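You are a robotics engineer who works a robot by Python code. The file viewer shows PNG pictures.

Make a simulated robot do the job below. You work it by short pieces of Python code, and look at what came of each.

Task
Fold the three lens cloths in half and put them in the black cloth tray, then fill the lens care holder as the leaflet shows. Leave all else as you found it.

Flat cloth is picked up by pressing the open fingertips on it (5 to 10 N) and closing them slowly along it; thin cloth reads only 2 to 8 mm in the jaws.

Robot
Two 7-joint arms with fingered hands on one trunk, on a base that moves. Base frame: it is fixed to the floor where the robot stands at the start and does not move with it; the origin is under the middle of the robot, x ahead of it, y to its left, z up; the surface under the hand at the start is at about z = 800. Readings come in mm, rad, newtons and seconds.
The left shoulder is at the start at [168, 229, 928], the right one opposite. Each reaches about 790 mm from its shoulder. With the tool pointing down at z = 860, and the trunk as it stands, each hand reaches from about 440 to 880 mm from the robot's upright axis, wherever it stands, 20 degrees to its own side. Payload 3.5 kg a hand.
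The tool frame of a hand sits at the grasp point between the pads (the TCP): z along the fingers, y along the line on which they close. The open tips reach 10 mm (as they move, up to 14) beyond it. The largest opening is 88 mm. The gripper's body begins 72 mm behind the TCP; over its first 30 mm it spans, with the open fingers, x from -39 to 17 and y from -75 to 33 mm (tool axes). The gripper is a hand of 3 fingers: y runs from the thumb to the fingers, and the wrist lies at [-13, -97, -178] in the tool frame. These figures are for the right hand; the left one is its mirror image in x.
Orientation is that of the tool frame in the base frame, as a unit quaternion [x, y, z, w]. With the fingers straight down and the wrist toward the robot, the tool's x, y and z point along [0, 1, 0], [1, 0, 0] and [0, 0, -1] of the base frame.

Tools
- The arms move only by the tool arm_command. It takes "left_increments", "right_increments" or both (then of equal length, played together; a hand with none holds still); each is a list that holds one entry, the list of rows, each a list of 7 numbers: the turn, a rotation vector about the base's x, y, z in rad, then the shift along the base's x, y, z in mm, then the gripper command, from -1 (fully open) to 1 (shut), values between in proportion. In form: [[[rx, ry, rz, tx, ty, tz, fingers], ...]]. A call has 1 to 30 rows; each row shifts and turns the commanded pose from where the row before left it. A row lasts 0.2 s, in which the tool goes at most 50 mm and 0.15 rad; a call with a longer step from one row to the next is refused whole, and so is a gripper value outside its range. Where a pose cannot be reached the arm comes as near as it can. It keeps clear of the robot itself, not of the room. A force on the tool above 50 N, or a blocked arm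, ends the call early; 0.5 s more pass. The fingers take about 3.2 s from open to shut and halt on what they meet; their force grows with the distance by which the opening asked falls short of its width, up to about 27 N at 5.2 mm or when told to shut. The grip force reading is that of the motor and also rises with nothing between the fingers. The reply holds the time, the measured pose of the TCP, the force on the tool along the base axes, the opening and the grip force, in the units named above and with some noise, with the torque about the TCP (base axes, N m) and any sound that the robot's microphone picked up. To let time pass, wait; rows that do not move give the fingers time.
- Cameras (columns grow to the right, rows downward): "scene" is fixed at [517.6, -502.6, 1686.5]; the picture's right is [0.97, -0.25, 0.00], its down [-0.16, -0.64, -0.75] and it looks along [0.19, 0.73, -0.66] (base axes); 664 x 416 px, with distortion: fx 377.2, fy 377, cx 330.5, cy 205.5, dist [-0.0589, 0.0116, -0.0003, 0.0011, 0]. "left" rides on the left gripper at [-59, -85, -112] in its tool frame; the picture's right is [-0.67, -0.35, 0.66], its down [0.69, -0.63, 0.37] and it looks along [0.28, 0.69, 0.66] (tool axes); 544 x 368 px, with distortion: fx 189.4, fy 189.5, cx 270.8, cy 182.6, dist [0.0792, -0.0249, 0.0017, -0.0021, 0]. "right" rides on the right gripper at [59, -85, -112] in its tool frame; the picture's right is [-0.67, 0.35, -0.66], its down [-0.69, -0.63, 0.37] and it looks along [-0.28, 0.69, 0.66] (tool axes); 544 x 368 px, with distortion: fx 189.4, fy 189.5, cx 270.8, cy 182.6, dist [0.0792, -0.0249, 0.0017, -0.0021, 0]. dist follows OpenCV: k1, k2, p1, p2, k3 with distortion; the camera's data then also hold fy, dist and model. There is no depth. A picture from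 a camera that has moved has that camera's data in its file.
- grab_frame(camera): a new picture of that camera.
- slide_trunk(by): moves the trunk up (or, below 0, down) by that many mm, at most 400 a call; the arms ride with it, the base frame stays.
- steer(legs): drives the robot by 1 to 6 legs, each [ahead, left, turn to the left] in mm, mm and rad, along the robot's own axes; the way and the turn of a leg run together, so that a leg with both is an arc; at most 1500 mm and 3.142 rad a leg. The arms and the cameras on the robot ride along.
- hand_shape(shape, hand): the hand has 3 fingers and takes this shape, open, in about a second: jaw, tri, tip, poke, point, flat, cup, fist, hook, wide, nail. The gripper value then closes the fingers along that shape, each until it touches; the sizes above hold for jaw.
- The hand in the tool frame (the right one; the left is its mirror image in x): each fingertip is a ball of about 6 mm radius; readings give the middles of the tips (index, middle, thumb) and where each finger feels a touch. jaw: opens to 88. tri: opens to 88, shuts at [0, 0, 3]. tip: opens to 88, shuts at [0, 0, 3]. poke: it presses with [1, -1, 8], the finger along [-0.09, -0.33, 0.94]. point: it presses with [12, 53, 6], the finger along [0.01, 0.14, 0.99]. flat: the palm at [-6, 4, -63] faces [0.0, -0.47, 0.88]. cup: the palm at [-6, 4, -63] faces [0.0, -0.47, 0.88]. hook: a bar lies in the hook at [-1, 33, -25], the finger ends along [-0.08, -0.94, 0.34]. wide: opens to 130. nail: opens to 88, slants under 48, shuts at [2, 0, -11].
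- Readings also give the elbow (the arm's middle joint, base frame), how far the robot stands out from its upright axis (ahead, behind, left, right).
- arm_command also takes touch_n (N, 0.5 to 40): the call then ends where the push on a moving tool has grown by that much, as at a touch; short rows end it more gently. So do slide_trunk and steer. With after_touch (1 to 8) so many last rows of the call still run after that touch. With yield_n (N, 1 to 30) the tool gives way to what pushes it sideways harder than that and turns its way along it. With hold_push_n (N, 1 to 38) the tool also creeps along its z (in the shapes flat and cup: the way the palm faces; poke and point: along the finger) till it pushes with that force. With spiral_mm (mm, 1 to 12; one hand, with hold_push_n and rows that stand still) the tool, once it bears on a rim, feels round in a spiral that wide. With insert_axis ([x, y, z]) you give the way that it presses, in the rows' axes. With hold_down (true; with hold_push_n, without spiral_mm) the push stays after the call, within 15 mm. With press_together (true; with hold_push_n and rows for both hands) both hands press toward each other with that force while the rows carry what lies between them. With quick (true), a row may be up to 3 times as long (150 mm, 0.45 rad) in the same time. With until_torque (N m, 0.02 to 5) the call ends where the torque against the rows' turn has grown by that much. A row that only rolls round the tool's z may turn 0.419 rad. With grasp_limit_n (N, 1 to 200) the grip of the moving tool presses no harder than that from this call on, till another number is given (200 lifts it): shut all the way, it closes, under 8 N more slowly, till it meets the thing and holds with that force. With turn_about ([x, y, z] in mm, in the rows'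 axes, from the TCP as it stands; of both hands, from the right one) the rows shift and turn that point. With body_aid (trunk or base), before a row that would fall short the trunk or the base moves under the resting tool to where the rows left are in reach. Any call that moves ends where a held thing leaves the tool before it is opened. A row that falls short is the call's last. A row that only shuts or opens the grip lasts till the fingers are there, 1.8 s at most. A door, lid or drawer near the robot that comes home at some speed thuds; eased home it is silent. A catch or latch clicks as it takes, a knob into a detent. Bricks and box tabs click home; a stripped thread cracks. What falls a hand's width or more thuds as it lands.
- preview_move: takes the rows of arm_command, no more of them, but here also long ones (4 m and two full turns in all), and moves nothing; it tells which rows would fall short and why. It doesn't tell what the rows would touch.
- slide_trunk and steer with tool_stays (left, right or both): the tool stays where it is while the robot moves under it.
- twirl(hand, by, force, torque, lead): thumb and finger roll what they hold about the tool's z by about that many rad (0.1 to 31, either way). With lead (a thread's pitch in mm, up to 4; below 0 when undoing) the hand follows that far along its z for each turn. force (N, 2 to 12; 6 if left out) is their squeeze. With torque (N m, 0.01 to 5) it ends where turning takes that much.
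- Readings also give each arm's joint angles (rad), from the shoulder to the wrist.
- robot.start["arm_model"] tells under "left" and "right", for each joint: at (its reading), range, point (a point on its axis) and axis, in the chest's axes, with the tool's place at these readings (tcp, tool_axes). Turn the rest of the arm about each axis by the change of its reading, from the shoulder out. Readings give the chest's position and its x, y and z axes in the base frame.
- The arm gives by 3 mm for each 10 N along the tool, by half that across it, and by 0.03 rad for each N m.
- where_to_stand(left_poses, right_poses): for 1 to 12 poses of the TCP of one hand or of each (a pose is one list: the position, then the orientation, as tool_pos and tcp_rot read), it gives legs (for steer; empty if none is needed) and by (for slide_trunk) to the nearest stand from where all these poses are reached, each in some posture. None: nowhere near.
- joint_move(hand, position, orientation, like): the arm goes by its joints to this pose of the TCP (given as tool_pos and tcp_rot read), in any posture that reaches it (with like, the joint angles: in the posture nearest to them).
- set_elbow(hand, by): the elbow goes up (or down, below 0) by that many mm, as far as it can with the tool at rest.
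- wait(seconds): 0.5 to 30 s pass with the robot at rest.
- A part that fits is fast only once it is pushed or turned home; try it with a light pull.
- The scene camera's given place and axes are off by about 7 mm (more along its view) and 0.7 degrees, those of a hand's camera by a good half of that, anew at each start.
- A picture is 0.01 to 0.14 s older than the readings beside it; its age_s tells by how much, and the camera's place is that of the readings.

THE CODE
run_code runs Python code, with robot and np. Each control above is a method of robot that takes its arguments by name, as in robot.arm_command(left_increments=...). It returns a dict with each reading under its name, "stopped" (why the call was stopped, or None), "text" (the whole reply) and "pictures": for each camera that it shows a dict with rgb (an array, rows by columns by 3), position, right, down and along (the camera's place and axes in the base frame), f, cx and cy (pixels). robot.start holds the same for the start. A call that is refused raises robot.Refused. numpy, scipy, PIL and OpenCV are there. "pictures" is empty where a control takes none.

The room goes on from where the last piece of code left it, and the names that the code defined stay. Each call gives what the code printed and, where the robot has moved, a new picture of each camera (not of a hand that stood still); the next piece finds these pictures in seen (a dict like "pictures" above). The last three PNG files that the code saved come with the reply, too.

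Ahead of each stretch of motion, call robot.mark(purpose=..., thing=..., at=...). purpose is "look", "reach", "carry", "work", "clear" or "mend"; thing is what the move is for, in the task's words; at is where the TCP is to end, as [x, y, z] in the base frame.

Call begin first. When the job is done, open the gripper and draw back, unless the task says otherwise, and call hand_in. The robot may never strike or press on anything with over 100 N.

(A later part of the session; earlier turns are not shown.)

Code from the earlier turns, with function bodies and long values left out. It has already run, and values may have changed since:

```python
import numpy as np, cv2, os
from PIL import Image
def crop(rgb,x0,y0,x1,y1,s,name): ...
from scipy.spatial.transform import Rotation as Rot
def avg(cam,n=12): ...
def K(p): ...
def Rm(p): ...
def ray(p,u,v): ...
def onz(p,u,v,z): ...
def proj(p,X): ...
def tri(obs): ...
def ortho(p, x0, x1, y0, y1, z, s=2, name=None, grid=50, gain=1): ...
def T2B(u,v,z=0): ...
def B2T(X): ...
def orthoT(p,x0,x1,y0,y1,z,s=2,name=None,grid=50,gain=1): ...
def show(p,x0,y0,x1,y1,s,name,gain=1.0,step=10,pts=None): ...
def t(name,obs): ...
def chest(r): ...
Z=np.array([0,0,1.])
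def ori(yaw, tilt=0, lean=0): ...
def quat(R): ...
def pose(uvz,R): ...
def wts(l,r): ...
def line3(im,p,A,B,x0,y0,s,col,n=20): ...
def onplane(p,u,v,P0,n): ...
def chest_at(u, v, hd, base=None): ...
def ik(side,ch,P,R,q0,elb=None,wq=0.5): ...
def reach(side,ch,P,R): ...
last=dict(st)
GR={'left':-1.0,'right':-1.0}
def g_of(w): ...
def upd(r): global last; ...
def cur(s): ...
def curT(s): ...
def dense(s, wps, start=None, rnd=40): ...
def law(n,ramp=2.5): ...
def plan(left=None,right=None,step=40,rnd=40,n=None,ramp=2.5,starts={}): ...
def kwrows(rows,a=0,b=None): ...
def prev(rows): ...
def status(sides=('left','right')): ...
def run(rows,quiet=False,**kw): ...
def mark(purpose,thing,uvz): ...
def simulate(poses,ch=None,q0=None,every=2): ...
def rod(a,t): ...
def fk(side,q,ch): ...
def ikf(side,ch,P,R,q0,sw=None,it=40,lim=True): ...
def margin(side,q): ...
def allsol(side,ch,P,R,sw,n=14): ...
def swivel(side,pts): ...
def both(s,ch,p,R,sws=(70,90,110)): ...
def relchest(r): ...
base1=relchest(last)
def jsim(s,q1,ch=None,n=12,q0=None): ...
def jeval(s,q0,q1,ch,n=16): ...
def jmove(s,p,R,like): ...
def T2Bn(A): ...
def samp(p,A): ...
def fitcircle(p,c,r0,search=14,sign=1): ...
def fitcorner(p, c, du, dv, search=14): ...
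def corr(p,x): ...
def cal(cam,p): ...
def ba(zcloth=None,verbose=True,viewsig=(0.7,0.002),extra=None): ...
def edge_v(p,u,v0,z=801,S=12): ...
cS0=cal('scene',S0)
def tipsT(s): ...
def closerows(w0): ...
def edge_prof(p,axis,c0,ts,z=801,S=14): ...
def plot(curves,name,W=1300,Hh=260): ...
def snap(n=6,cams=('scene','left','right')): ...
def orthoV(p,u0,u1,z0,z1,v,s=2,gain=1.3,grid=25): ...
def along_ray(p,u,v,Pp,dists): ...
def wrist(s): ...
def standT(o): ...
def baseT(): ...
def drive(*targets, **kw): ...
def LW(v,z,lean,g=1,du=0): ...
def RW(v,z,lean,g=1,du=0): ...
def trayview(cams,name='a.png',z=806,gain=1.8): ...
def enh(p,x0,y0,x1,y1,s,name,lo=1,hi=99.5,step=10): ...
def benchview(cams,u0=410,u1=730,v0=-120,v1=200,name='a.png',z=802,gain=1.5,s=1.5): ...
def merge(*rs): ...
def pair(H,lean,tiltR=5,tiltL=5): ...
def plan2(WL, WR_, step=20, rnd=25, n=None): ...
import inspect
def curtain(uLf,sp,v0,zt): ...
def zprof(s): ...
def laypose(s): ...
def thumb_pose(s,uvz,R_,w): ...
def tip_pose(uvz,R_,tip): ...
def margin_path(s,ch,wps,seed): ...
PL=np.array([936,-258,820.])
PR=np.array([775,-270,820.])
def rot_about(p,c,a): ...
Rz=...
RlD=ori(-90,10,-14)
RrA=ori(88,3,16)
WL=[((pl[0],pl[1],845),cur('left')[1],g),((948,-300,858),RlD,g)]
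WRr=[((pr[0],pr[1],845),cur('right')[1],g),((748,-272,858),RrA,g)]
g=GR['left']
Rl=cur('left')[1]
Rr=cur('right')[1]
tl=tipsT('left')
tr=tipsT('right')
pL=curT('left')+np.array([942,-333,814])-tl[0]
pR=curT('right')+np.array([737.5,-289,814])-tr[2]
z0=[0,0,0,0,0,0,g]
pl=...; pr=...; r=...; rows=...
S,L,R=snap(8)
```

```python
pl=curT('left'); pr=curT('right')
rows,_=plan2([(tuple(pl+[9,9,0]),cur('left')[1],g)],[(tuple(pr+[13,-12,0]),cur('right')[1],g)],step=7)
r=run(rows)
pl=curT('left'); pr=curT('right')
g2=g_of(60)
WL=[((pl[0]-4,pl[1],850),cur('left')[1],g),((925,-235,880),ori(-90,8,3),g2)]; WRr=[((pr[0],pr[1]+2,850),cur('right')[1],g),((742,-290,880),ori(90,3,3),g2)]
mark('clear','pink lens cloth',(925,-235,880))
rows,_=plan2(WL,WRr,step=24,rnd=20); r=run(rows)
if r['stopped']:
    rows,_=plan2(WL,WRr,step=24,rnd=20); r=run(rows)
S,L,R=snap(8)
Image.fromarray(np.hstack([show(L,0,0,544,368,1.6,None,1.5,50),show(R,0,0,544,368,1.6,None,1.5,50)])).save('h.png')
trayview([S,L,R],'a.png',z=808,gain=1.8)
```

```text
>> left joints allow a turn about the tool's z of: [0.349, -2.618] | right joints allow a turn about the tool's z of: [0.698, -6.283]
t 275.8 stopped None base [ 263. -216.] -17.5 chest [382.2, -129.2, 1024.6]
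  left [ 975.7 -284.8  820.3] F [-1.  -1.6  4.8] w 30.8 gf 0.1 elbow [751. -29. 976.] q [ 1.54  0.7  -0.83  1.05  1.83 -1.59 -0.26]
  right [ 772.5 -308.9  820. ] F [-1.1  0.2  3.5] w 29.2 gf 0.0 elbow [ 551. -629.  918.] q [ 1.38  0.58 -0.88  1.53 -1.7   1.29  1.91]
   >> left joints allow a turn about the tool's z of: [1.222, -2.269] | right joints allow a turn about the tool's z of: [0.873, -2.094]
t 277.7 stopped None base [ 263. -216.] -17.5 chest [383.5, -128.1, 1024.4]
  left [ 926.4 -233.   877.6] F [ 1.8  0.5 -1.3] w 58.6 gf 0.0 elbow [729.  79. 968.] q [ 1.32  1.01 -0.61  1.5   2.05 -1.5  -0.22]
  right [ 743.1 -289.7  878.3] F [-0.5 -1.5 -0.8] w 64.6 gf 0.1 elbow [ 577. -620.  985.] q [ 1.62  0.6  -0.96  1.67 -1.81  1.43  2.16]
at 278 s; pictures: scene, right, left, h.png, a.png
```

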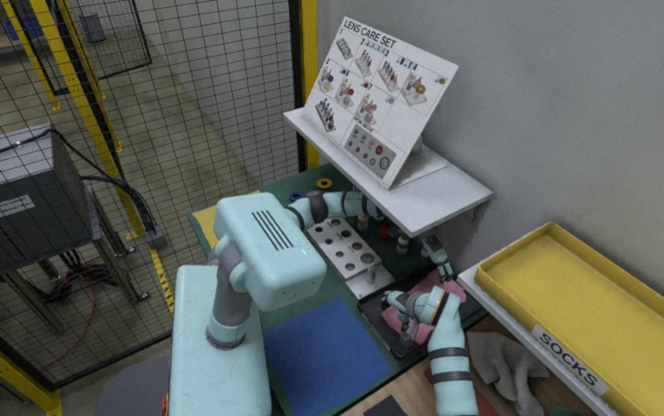

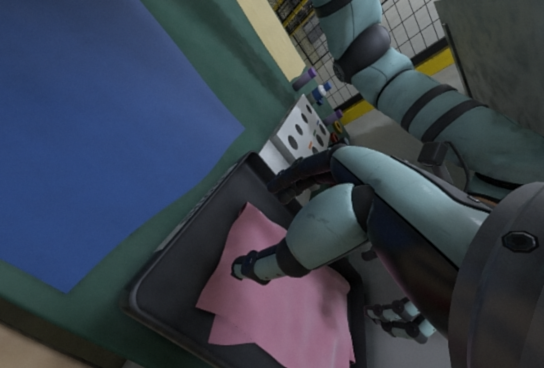

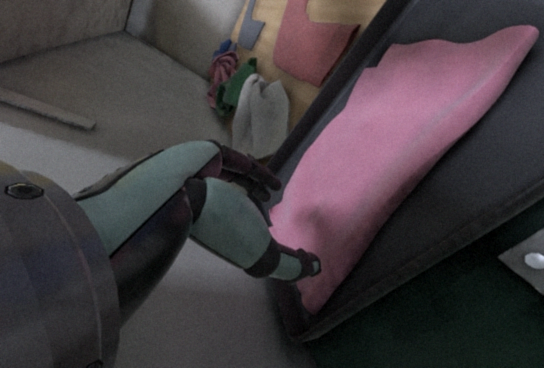

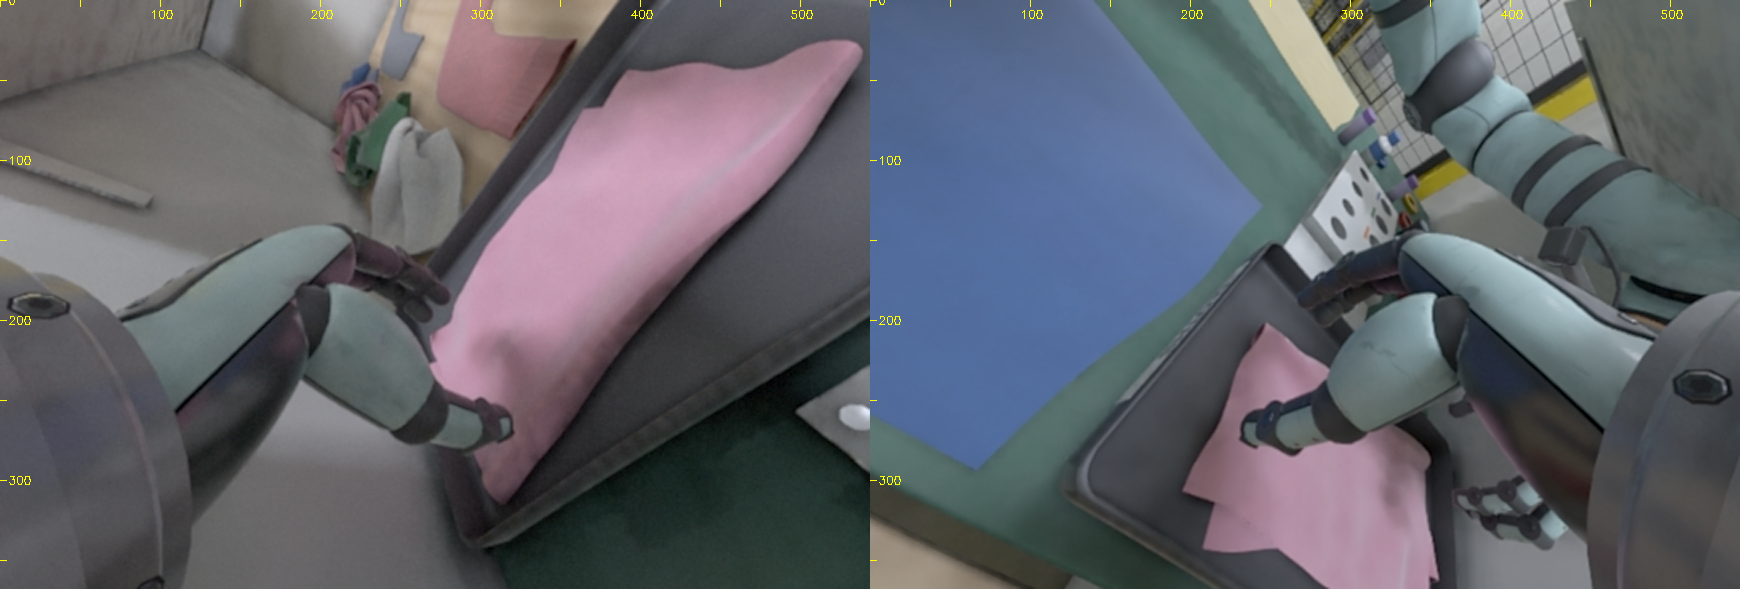

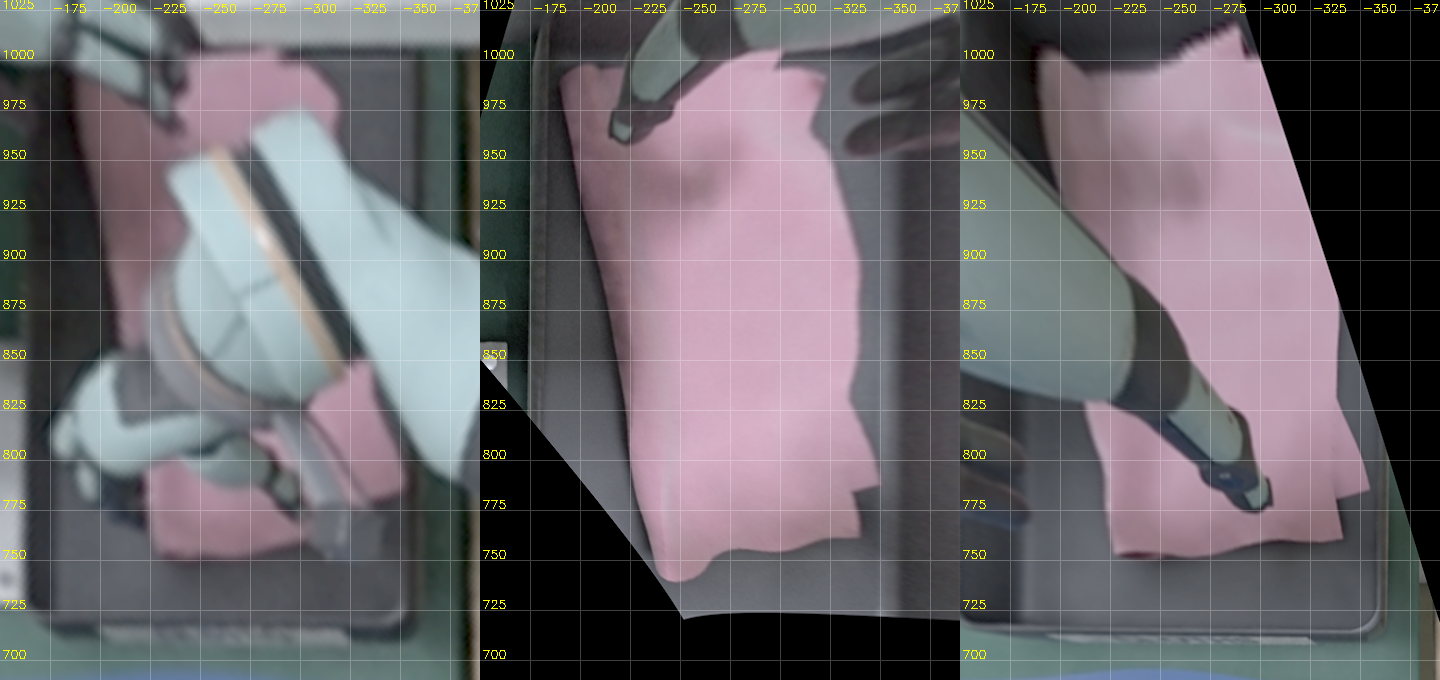

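```python
Image.fromarray(np.hstack([orthoT(p,410,730,-390,-90,801,2,None,gain=1.5,grid=25) for p in (S,R,cS0)])).save('a.png')
qL=last['left_joint angles']; qR=last['right_joint angles']
WLb=[((662,-243,860),ori(-90,4,0.3)),((662,-243,811),ori(-90,4,0.3))]; WRb=[((476,-235,860),ori(90,3,0.3)),((476,-235,811),ori(90,3,0.3))]
for st in ((263,-216),(200,-216),(150,-216),(100,-216),(50,-216),(150,-170),(100,-170)):
    ch=chest_at(st[0],st[1],-17.5,base1)
    print(st,' L',margin_path('left',ch,WLb,qL),' R',margin_path('right',ch,WRb,qR))
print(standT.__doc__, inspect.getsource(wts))
```

```text
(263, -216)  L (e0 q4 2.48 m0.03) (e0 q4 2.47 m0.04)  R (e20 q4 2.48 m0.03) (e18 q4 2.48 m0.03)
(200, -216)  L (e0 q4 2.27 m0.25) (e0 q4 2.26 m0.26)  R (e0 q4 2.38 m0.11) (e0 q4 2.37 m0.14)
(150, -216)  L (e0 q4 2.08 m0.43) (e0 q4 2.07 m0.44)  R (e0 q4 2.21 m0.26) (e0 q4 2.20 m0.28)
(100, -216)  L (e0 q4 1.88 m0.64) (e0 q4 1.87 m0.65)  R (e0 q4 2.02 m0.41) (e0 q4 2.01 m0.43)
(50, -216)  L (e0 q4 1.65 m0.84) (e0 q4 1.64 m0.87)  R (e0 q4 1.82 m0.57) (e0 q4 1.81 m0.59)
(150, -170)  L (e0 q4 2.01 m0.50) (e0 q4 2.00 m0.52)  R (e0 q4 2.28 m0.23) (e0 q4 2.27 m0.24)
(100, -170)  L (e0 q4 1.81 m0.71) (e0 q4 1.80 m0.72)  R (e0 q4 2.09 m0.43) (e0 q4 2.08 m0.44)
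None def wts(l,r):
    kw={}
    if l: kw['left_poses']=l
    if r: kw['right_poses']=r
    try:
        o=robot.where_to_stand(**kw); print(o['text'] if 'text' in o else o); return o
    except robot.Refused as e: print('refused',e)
at 278 s; pictures: a.png
```

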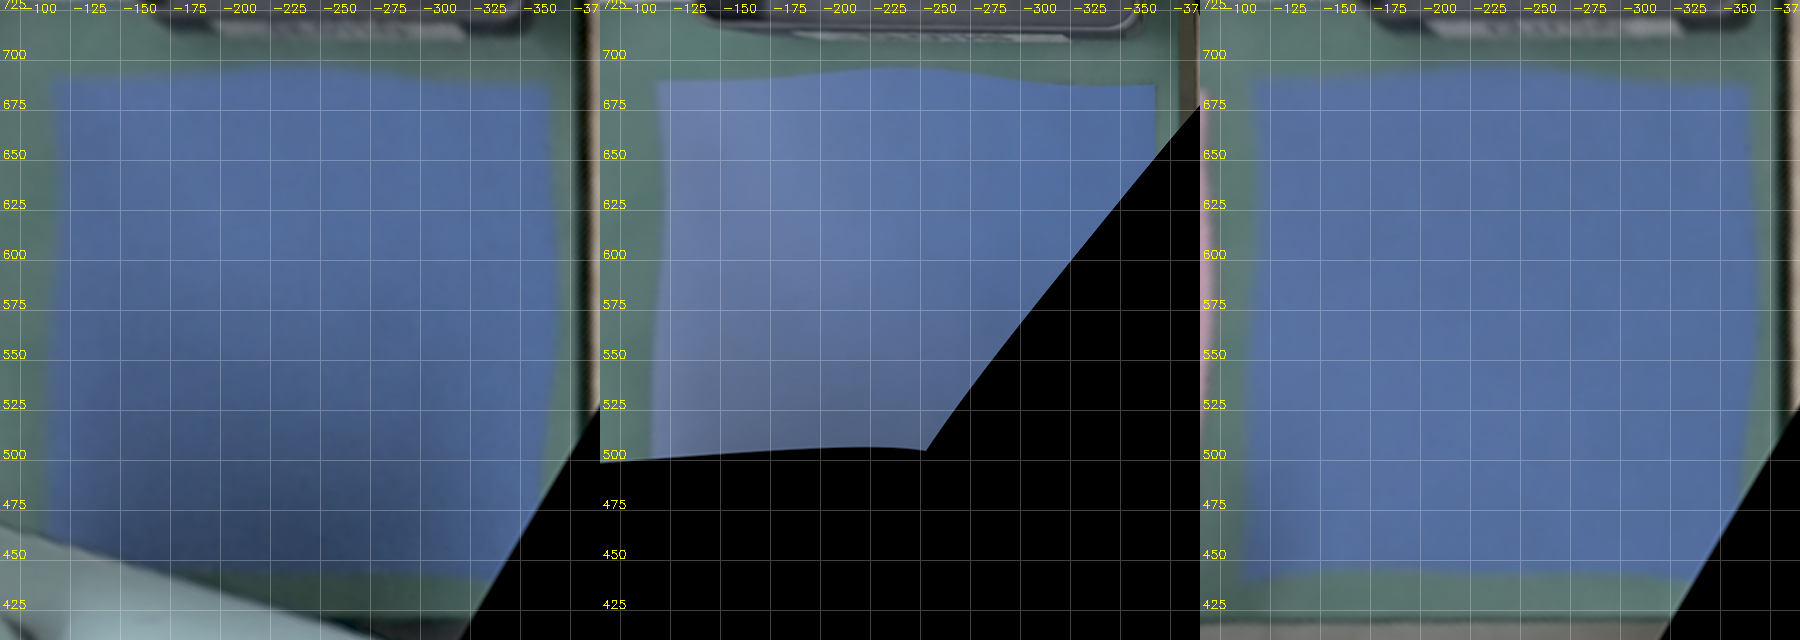

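```python
PLb=np.array([663,-244,814.5]); PRb=np.array([476.5,-225.5,814.5])
mark('reach','blue lens cloth',PLb)
r=drive((0,-216))
gl,gr=GR['left'],GR['right']
Rl=ori(-91,3,0.2); Rr=ori(89,2,0.2)
rows,poses=plan2([(tuple(PLb+[0,1,30]),Rl,gl),(tuple(PLb),Rl,gl)],[(tuple(PRb+[0,-4,30]),Rr,gr),(tuple(PRb),Rr,gr)],step=22,rnd=20)
o=prev(rows)
if 'every row' in o['text']: r=run(rows)
print(tipsT('left'),tipsT('right'))
S,L,R=snap(4)
Image.fromarray(np.hstack([orthoT(p,410,730,-390,-90,801,2,None,gain=1.5,grid=25) for p in (S,L,R)])).save('a.png')
Image.fromarray(np.hstack([orthoT(p,690,1030,-390,-150,808,2.5,None,gain=1.8,grid=25) for p in (S,)])).save('s.png')
```

```text
legs [[-250.55  -79.33    0.  ]] took 2.2 []
t 279.9 stopped None base [   0. -216.] -17.8 chest [135.0, -207.6, 1024.6]
  left [ 665.6 -236.3  878.4] F [ 1.   0.6 -2.5] w 58.7 gf 0.2 elbow [470.  76. 968.] q [ 1.32  1.01 -0.61  1.5   2.05 -1.5  -0.22]
  right [ 482.2 -292.5  879. ] F [ 0.4 -0.2 -1. ] w 64.9 gf 0.1 elbow [ 315. -622.  985.] q [ 1.61  0.6  -0.96  1.67 -1.81  1.42  2.16]
preview: 7 rows every row is in reach
left fingertips at the last pose, as now bent (base frame): [[712.0, -72.0, 810.0], [726.0, -67.0, 812.0], [697.0, -1.0, 812.0]]
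right fingertips at the last pose, as now bent (base frame): [[508.0, -41.0, 810.0], [521.0, -37.0, 812.0], [534.0, -109.0, 811.0]]
   >> left joints allow a turn about the tool's z of: [1.222, -2.269] | right joints allow a turn about the tool's z of: [0.698, -1.396]
t 282.4 stopped None base [   0. -216.] -17.8 chest [136.1, -207.0, 1024.5]
  left [ 663.8 -243.7  813.9] F [ 1.2  1.1 -0.3] w 58.7 gf 0.0 elbow [470.  59. 941.] q [ 1.27  0.92 -0.66  1.4   2.02 -1.49 -0.28]
  right [ 476.9 -226.3  814.6] F [ 0.3 -0.2 -0.2] w 64.9 gf 0.0 elbow [ 333. -570.  957.] q [ 1.6   0.41 -1.08  1.58 -1.95  1.32  2.3 ]
[[ 658.51860208 -279.1488711   810.37409745]
 [ 674.18429969 -278.57678908  811.61854142]
 [ 665.28459565 -208.13521011  811.91723832]] [[ 472.85887415 -190.46600254  810.73661121]
 [ 486.5244505  -190.3774777   812.09093253]
 [ 477.02880994 -263.24275453  811.72454103]]
at 282 s; pictures: scene, right, left, a.png, s.png
```

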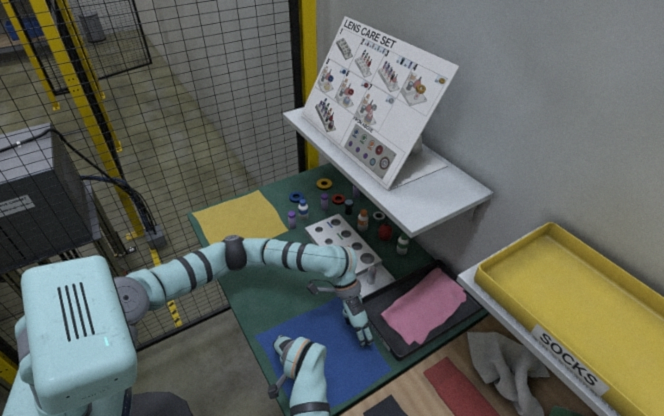

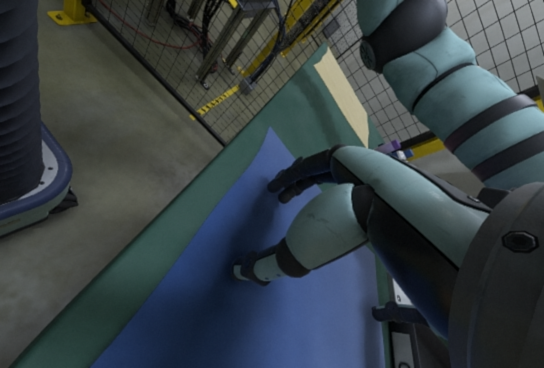

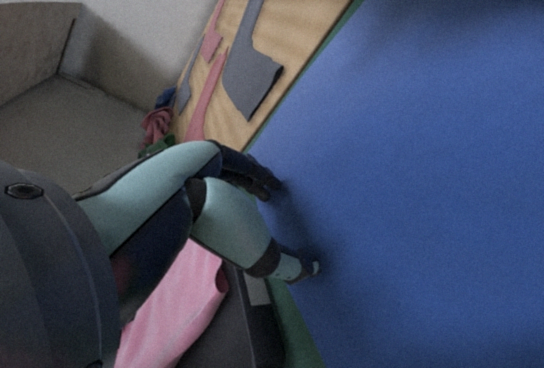

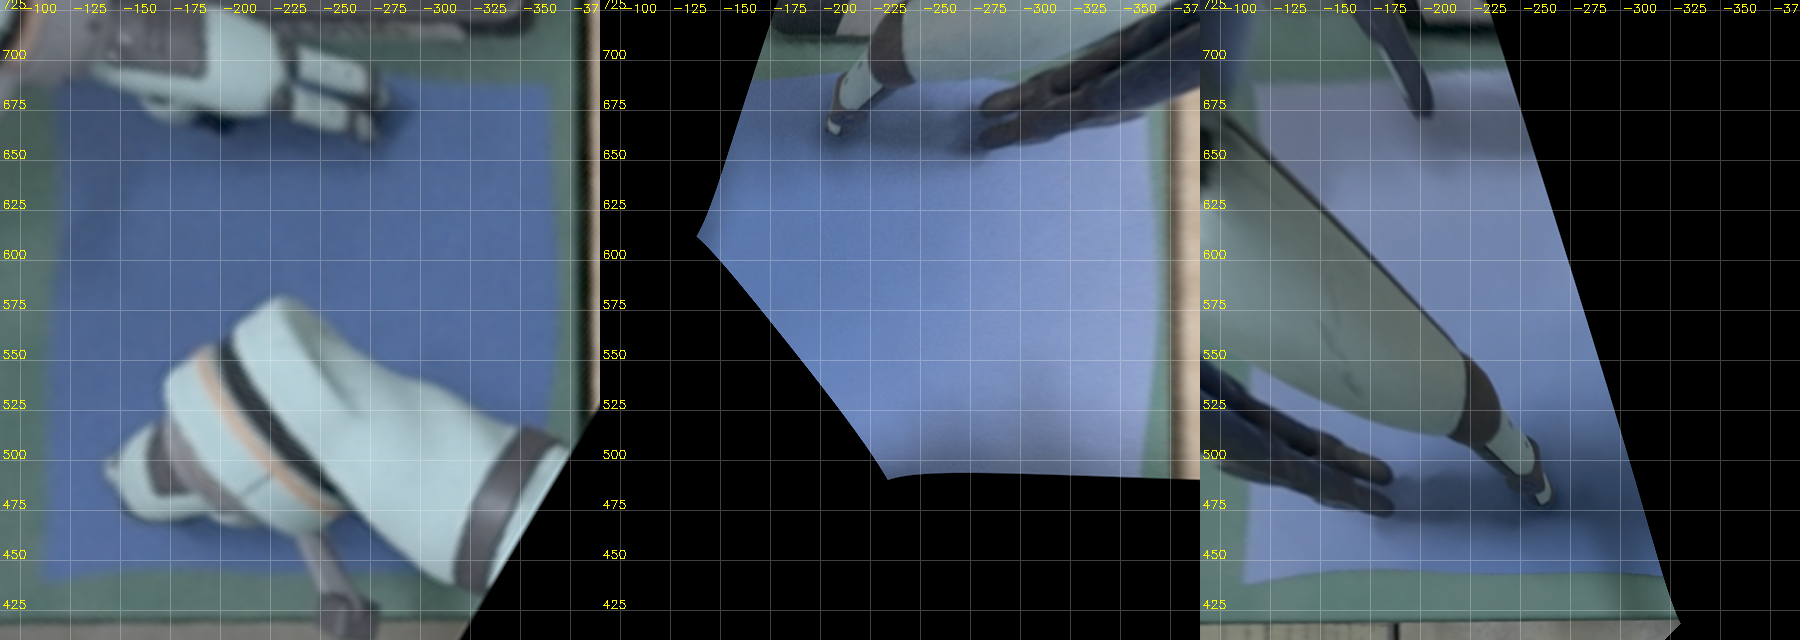

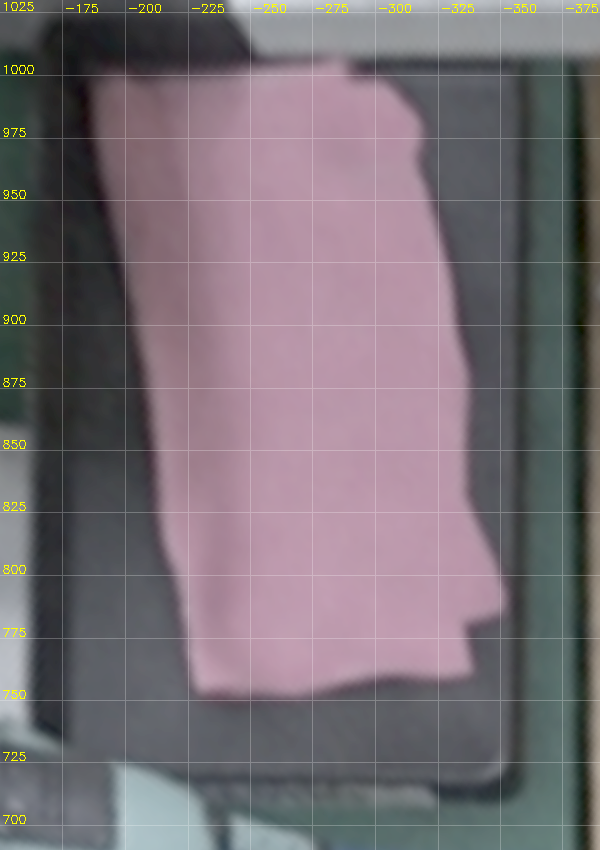

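```python
mark('work','blue lens cloth: gather its centre line',(663,-244,810))
def gather(gs,n=7):
    rows={s:[[0,0,0,0,0,-3,g_],[0,0,0,0,0,0,g_],[0,0,0,0,0,0,g_],[0,0,0,0,0,0,1.0],[0,0,0,0,0,0,1.0],[0,0,0,0,0,0,1.0]] for s,g_ in gs.items()}
    return run(rows,hold_push_n=n)
r=gather({'left':GR['left'],'right':GR['right']})
print(tipsT('left'),tipsT('right'))
S,L,R=snap(4)
Image.fromarray(np.hstack([orthoT(p,410,730,-390,-90,803,2,None,gain=1.5,grid=25) for p in (S,L,R)])).save('a.png')
```

```text
>> left joints allow a turn about the tool's z of: [1.222, -2.269] | right joints allow a turn about the tool's z of: [0.698, -1.396]
t 286.3 stopped None base [   0. -216.] -17.8 chest [133.8, -207.8, 1024.8]
  left [ 663.1 -245.5  809.3] F [-1.4 -2.   7.3] w 9.8 gf 27.3 elbow [469.  57. 938.] q [ 1.26  0.91 -0.66  1.39  2.01 -1.48 -0.3 ]
  right [ 475.8 -226.2  810.6] F [0.  1.4 7.1] w 0.0 gf 27.1 elbow [ 332. -568.  954.] q [ 1.59  0.4  -1.09  1.58 -1.95  1.32  2.3 ]
[[ 659.53678438 -255.34707017  807.36310489]
 [ 672.75700615 -250.47157827  807.08866911]
 [ 659.8778702  -244.12442074  811.60878507]] [[ 470.71551258 -218.32492137  806.38048721]
 [ 485.98565708 -227.47927109  809.25112615]
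 [ 473.96213146 -225.41167846  810.53949427]]
at 287 s; pictures: scene, right, left, a.png
```

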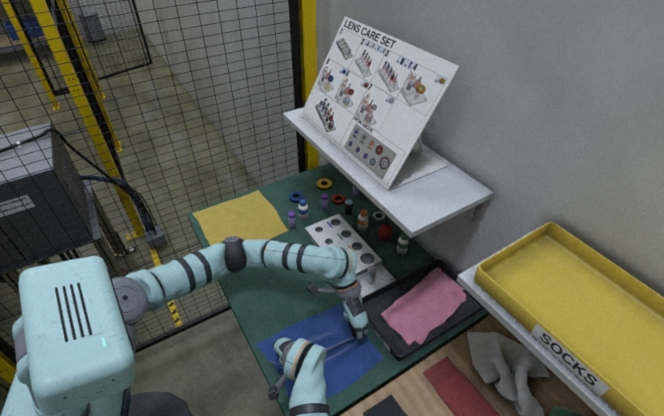

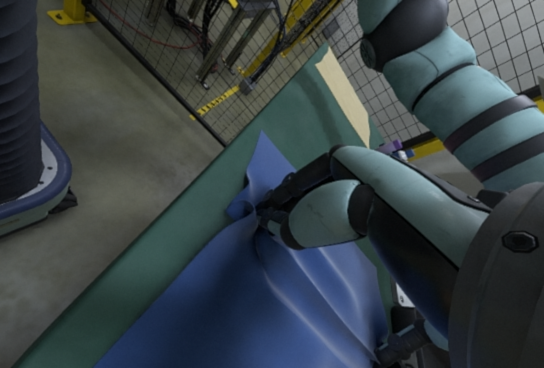

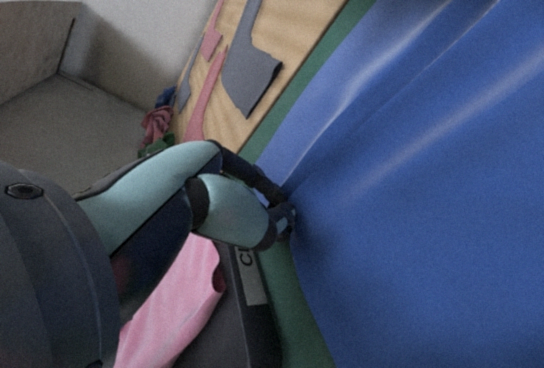

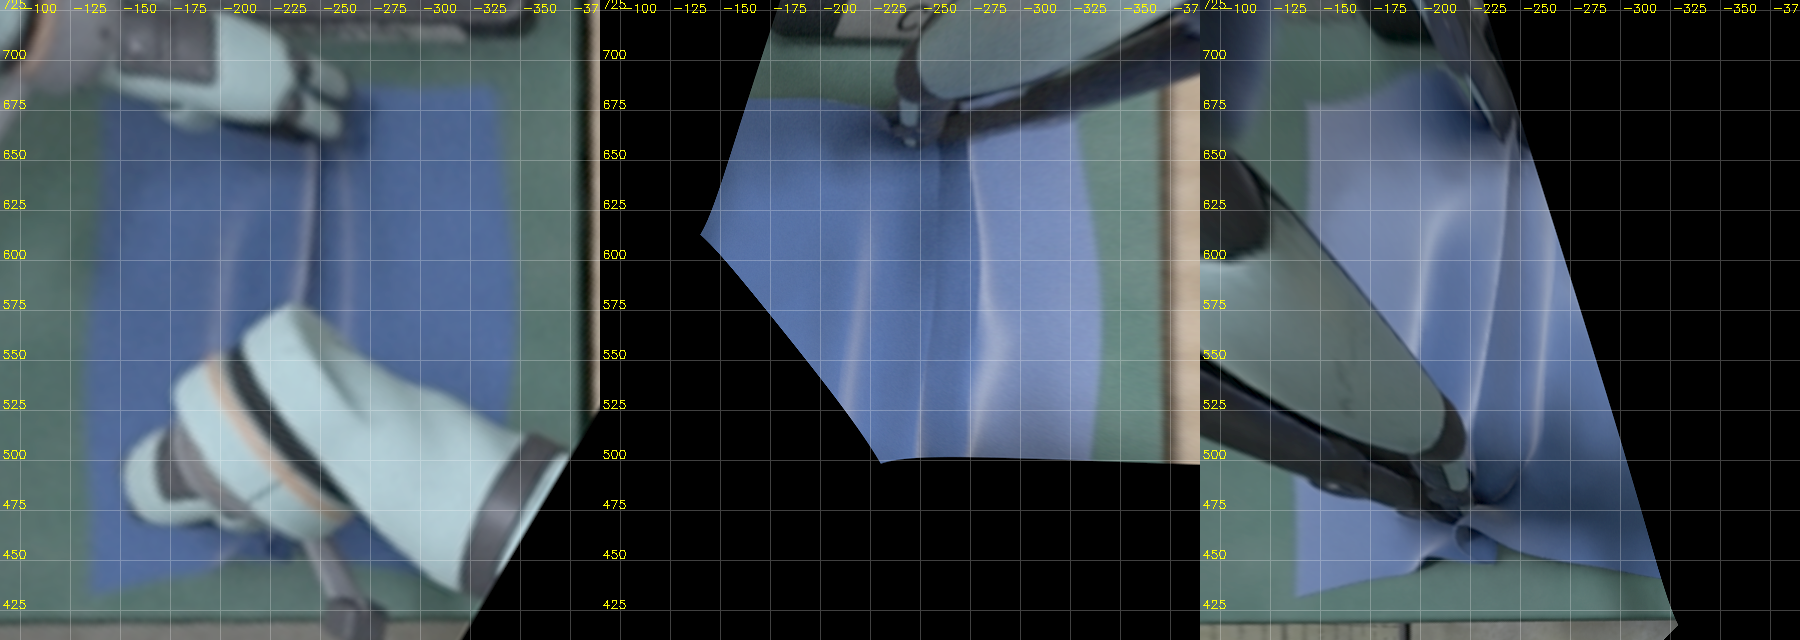

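```python
S,L,R=snap(12)
enh(R,200,120,400,368,4,'r.png',step=10); enh(L,240,90,420,368,3.5,'l.png',step=10); enh(S,250,290,400,410,7,'s.png',step=10)
```

```text
at 287 s; pictures: r.png, l.png, s.png
```

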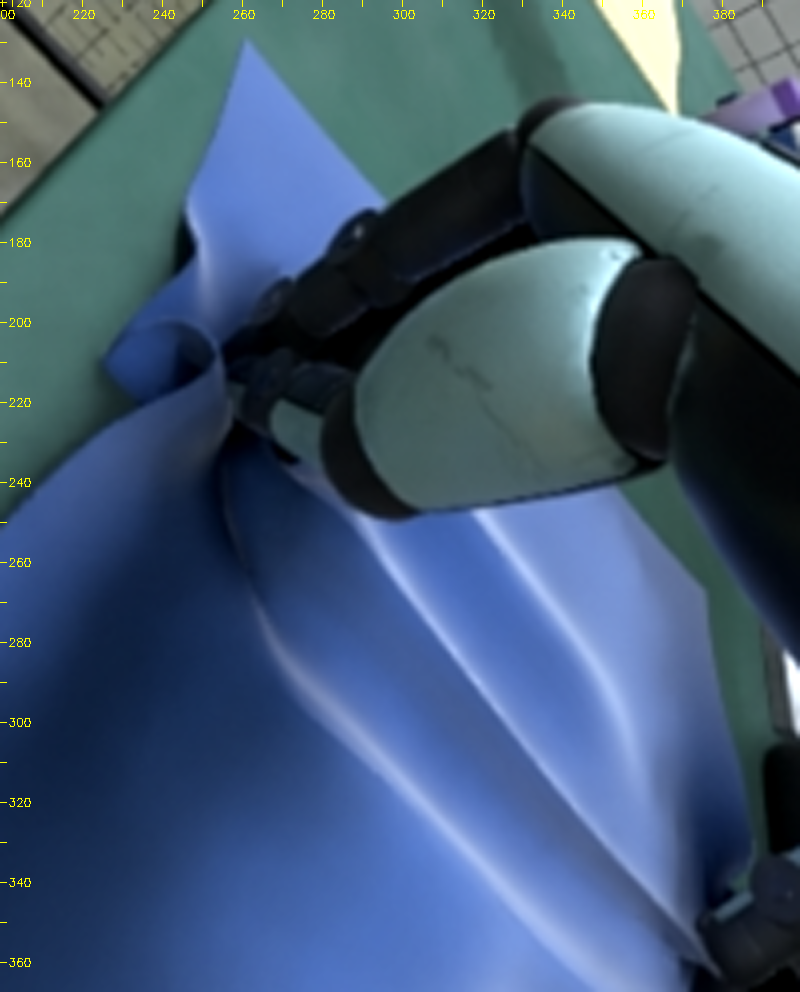

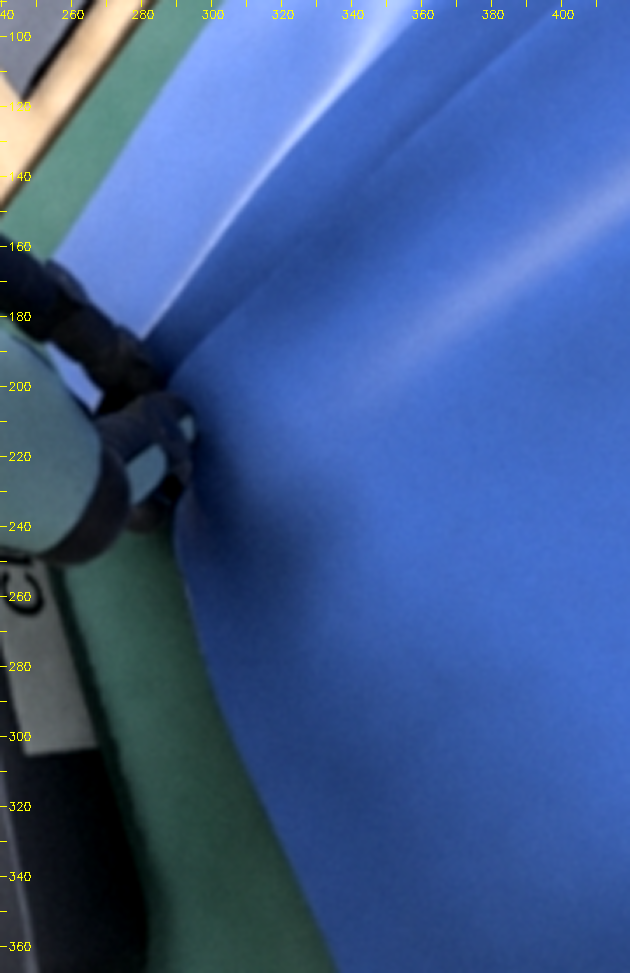

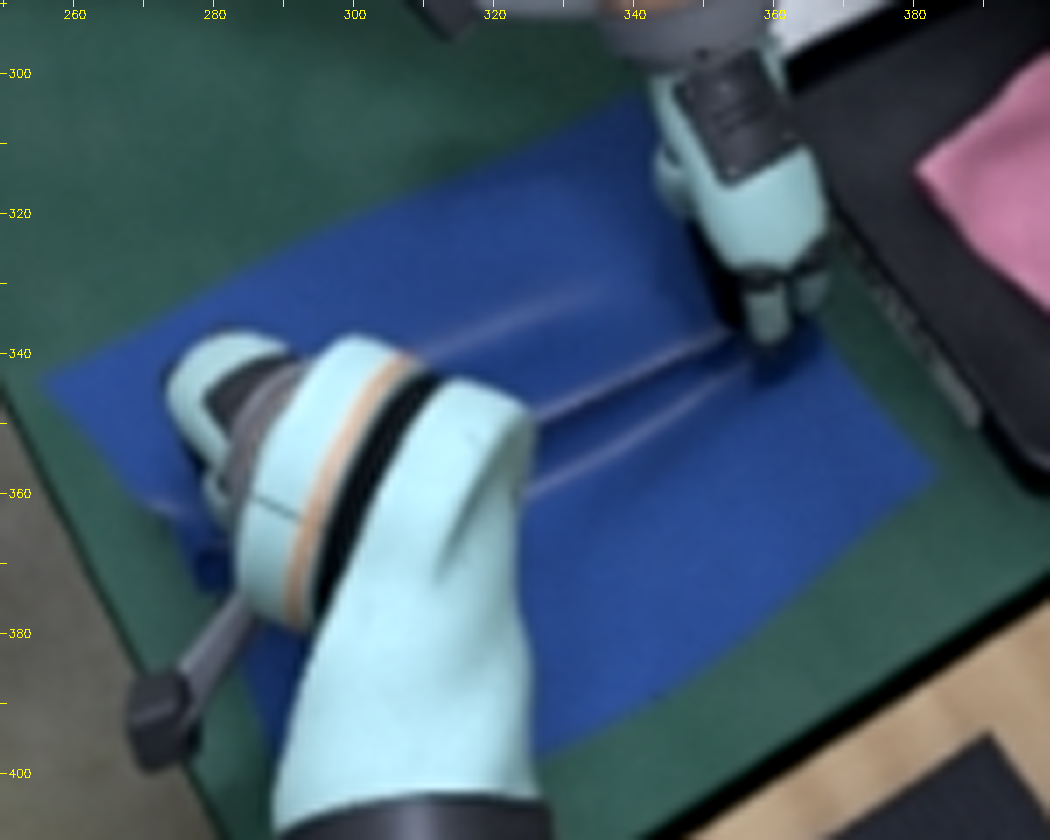

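```python
import inspect
status()
```

```text
t 286.3 stopped None base [   0. -216.] -17.8 chest [133.8, -207.8, 1024.8]
  left [ 663.1 -245.5  809.3] F [-1.4 -2.   7.3] w 9.8 gf 27.3 elbow [469.  57. 938.] q [ 1.26  0.91 -0.66  1.39  2.01 -1.48 -0.3 ]
  right [ 475.8 -226.2  810.6] F [0.  1.4 7.1] w 0.0 gf 27.1 elbow [ 332. -568.  954.] q [ 1.59  0.4  -1.09  1.58 -1.95  1.32  2.3 ]
at 287 s; pictures: none, as the robot has not moved
```

```python
S,L,R=snap(6)
benchview([S],400,740,-400,-80,'a.png',z=805,s=2.5)
Image.fromarray(np.hstack([L['rgb'],R['rgb']]).astype(np.uint8)).resize((1632,552)).save('b.png')
Image.fromarray(S['rgb'].astype(np.uint8)).resize((1328,832)).save('c.png')
```

```text
at 287 s; pictures: a.png, b.png, c.png
```

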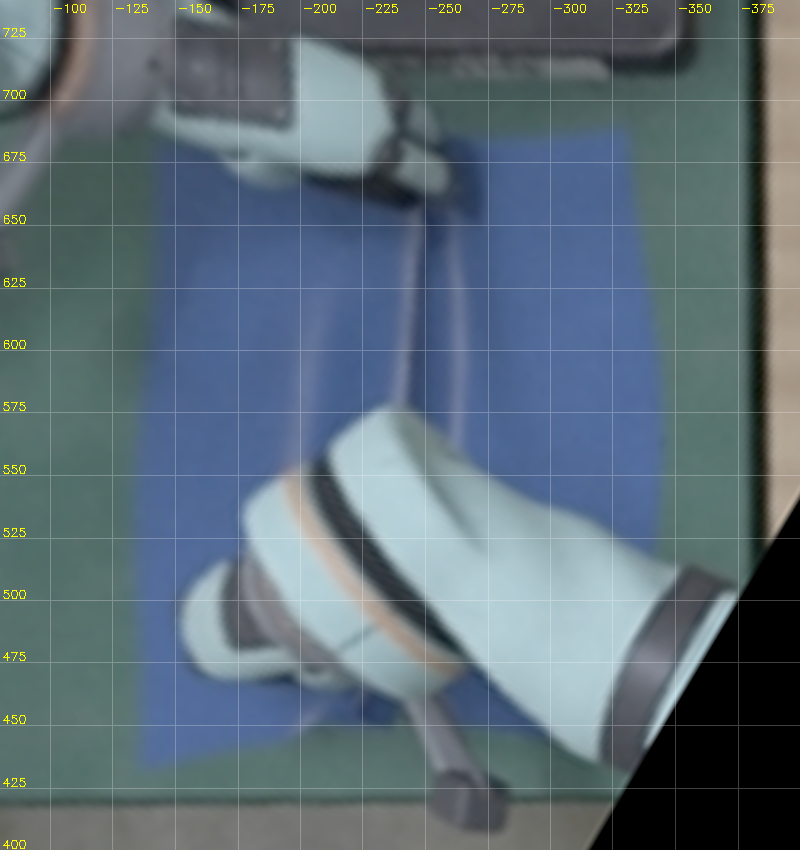

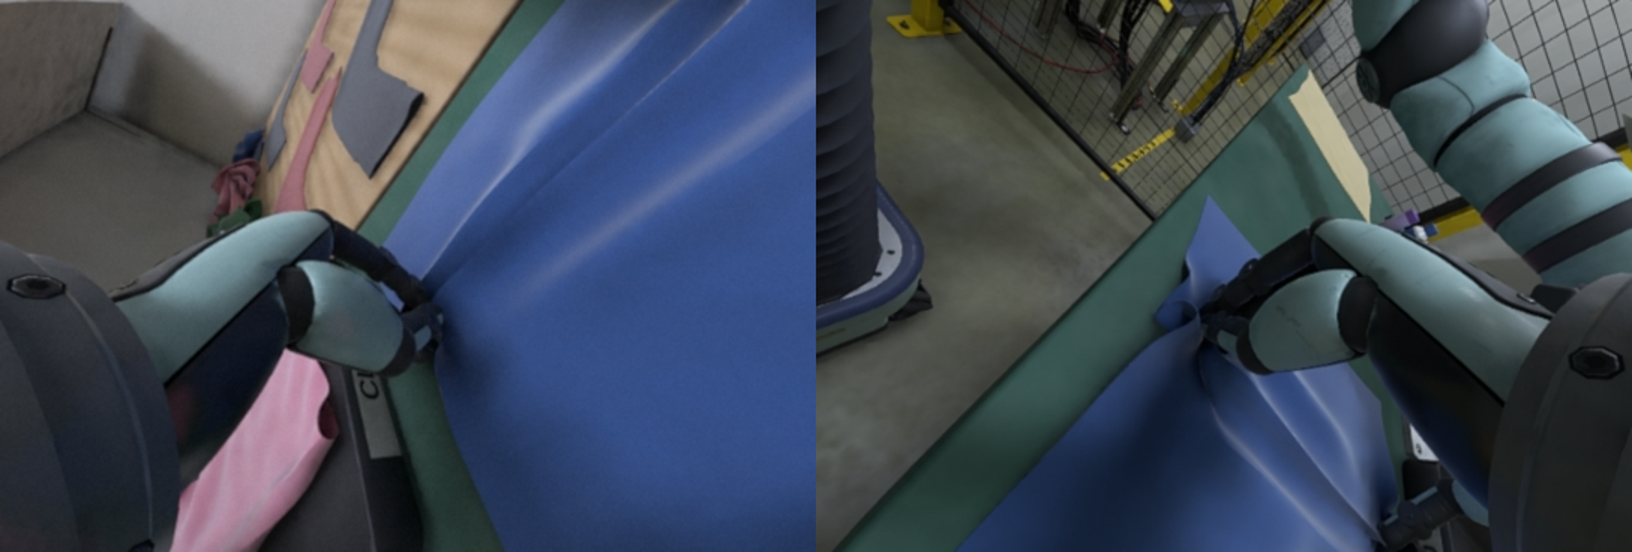

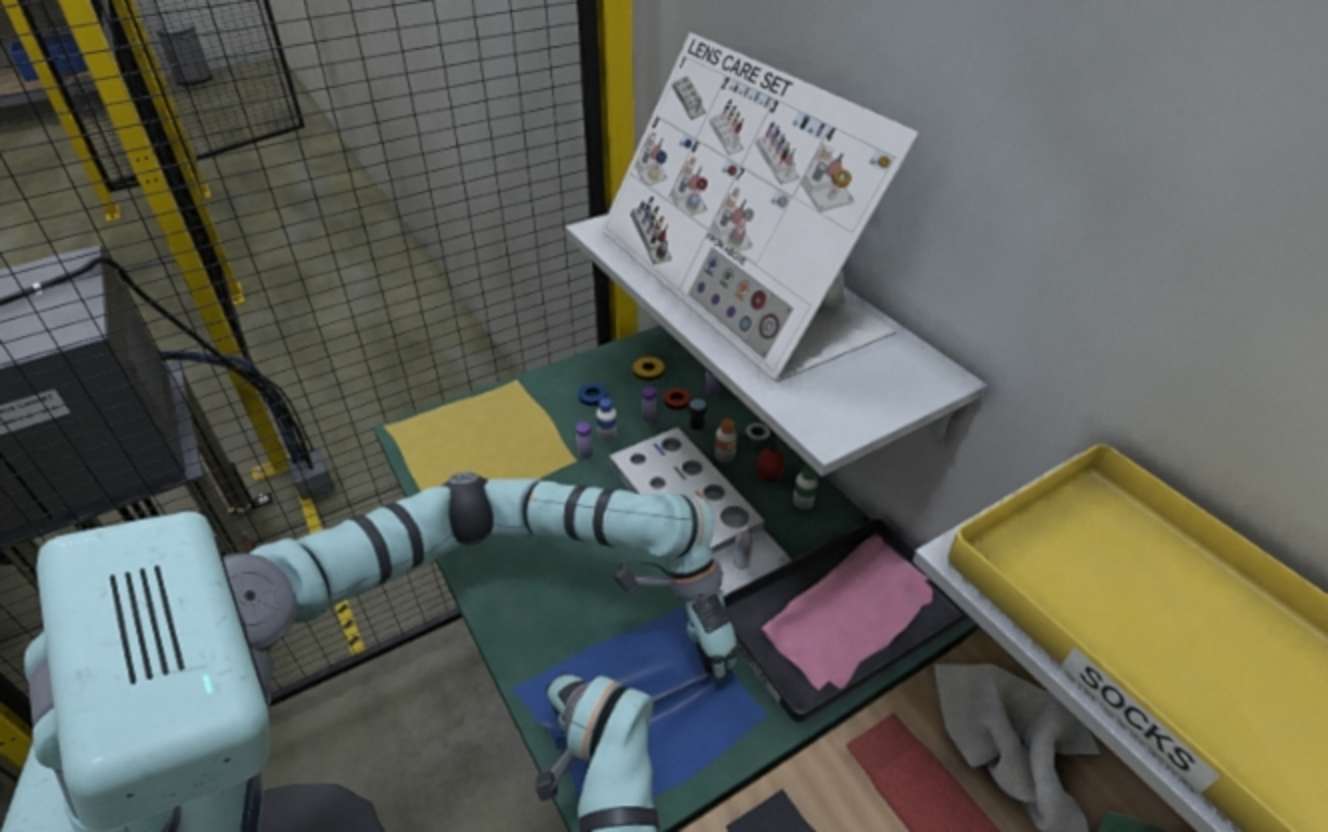

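```python
for s in ('left','right'):
    print(s,np.round(tipsT(s),1))
print(last['text'])
Image.fromarray(np.hstack([orthoT(p,410,730,-380,-100,802,2.2,None,gain=1.6,grid=25) for p in (L,R)])).save('a.png')
```

```text
left [[ 659.5 -255.3  807.4]
 [ 672.8 -250.5  807.1]
 [ 659.9 -244.1  811.6]]
right [[ 470.7 -218.3  806.4]
 [ 486.  -227.5  809.3]
 [ 474.  -225.4  810.5]]
t: 286.3
left_tool_pos: [706.1, -37.2, 809.3]
left_tcp_rot: [0.989, 0.142, 0.029, -0.001]
left_ft_force: [-0.7, -2.3, 7.3]
left_mean force: [0.98, -0.18, 6.59]
left_moment: [-0.21, -0.11, -0.09]
left_grip_width: 9.8
left_finger_force: 27.3
left_shape: jaw
left_fingertips: [[-3.5, 9.9, 1.8], [9.6, 4.8, 2.8], [-3.1, -1.3, -2.5]]
left_joint angles: [1.258, 0.911, -0.656, 1.393, 2.011, -1.48, -0.297]
left_elbow: [431.0, 194.0, 938.0]
right_tool_pos: [521.6, -74.5, 810.6]
right_tcp_rot: [-0.143, 0.99, 0.007, 0.017]
right_ft_force: [-0.4, 1.3, 7.1]
right_mean force: [-0.14, 0.74, 7.03]
right_moment: [0.04, 0.11, -0.07]
right_grip_width: 0.0
right_finger_force: 27.1
right_shape: jaw
right_fingertips: [[5.4, 7.8, 4.1], [-10.1, -1.1, 1.7], [1.9, 0.8, 0.0]]
right_joint angles: [1.588, 0.403, -1.087, 1.576, -1.95, 1.316, 2.297]
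right_elbow: [486.0, -444.0, 954.0]
left joints allow a turn about the tool's z of: [1.222, -2.269]
right joints allow a turn about the tool's z of: [0.698, -1.396]
trunk travel left (down, up): [-113.0, 341.0]
robot x, y, heading: [64.7, -206.3, -0.008]
stands out: [660.0, 250.0, 480.0, 310.0]
chest position: [133.8, -207.8, 1024.8]
chest axes: [[0.9528, -0.0057, -0.3035], [0.0059, 1.0, -0.0001], [0.3035, -0.0017, 0.9528]]
(p, u, v0, z=801, S=12)
at 287 s; pictures: a.png
```

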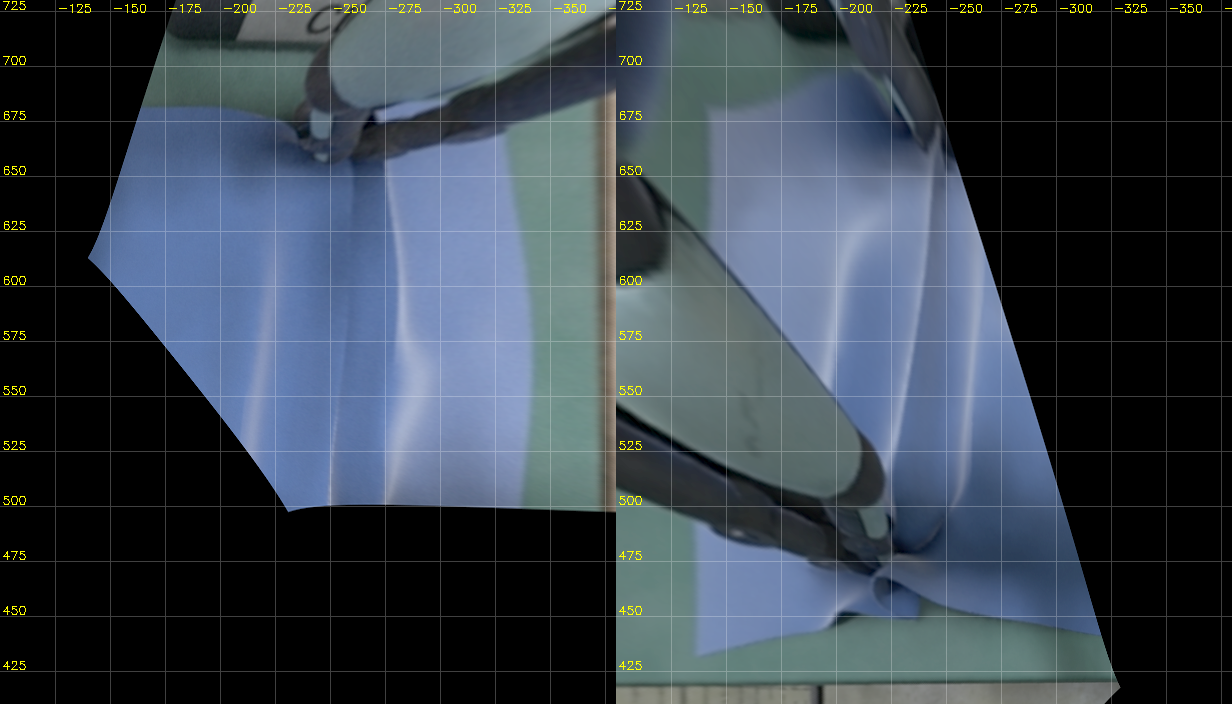

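```python
mark('mend','blue lens cloth',(663,-238,819))
g=g_of(60)
rows={s:[[0,0,0,0,0,1,g],[0,0,0,0,0,0,g],[0,0,0,0,0,0,g]] for s in ('left','right')}
r=run(rows,hold_push_n=5)
for s in ('left','right'): print(s,np.round(tipsT(s),1))
S,L,R=snap(4)
Image.fromarray(np.hstack([orthoT(p,410,730,-380,-100,802,1.8,None,gain=1.6,grid=25) for p in (S,L,R)])).save('a.png')
```

```text
>> left joints allow a turn about the tool's z of: [1.222, -2.269] | right joints allow a turn about the tool's z of: [0.698, -1.396]
t 288.0 stopped None base [   0. -216.] -17.8 chest [135.6, -207.5, 1024.3]
  left [ 664.1 -244.4  808.2] F [ 0.6 -0.5  3.2] w 67.1 gf 10.9 elbow [469.  58. 938.] q [ 1.26  0.92 -0.66  1.4   2.01 -1.48 -0.29]
  right [ 477.  -226.5  809.2] F [-1.4  1.   1.6] w 60.6 gf 0.0 elbow [ 332. -568.  954.] q [ 1.59  0.4  -1.09  1.58 -1.95  1.32  2.3 ]
left [[ 657.5 -290.9  807.9]
 [ 671.6 -287.   807.8]
 [ 665.7 -199.9  806.7]]
right [[ 474.1 -181.   807.9]
 [ 487.1 -192.   806.8]
 [ 476.7 -263.9  806.9]]
at 289 s; pictures: scene, right, left, a.png
```

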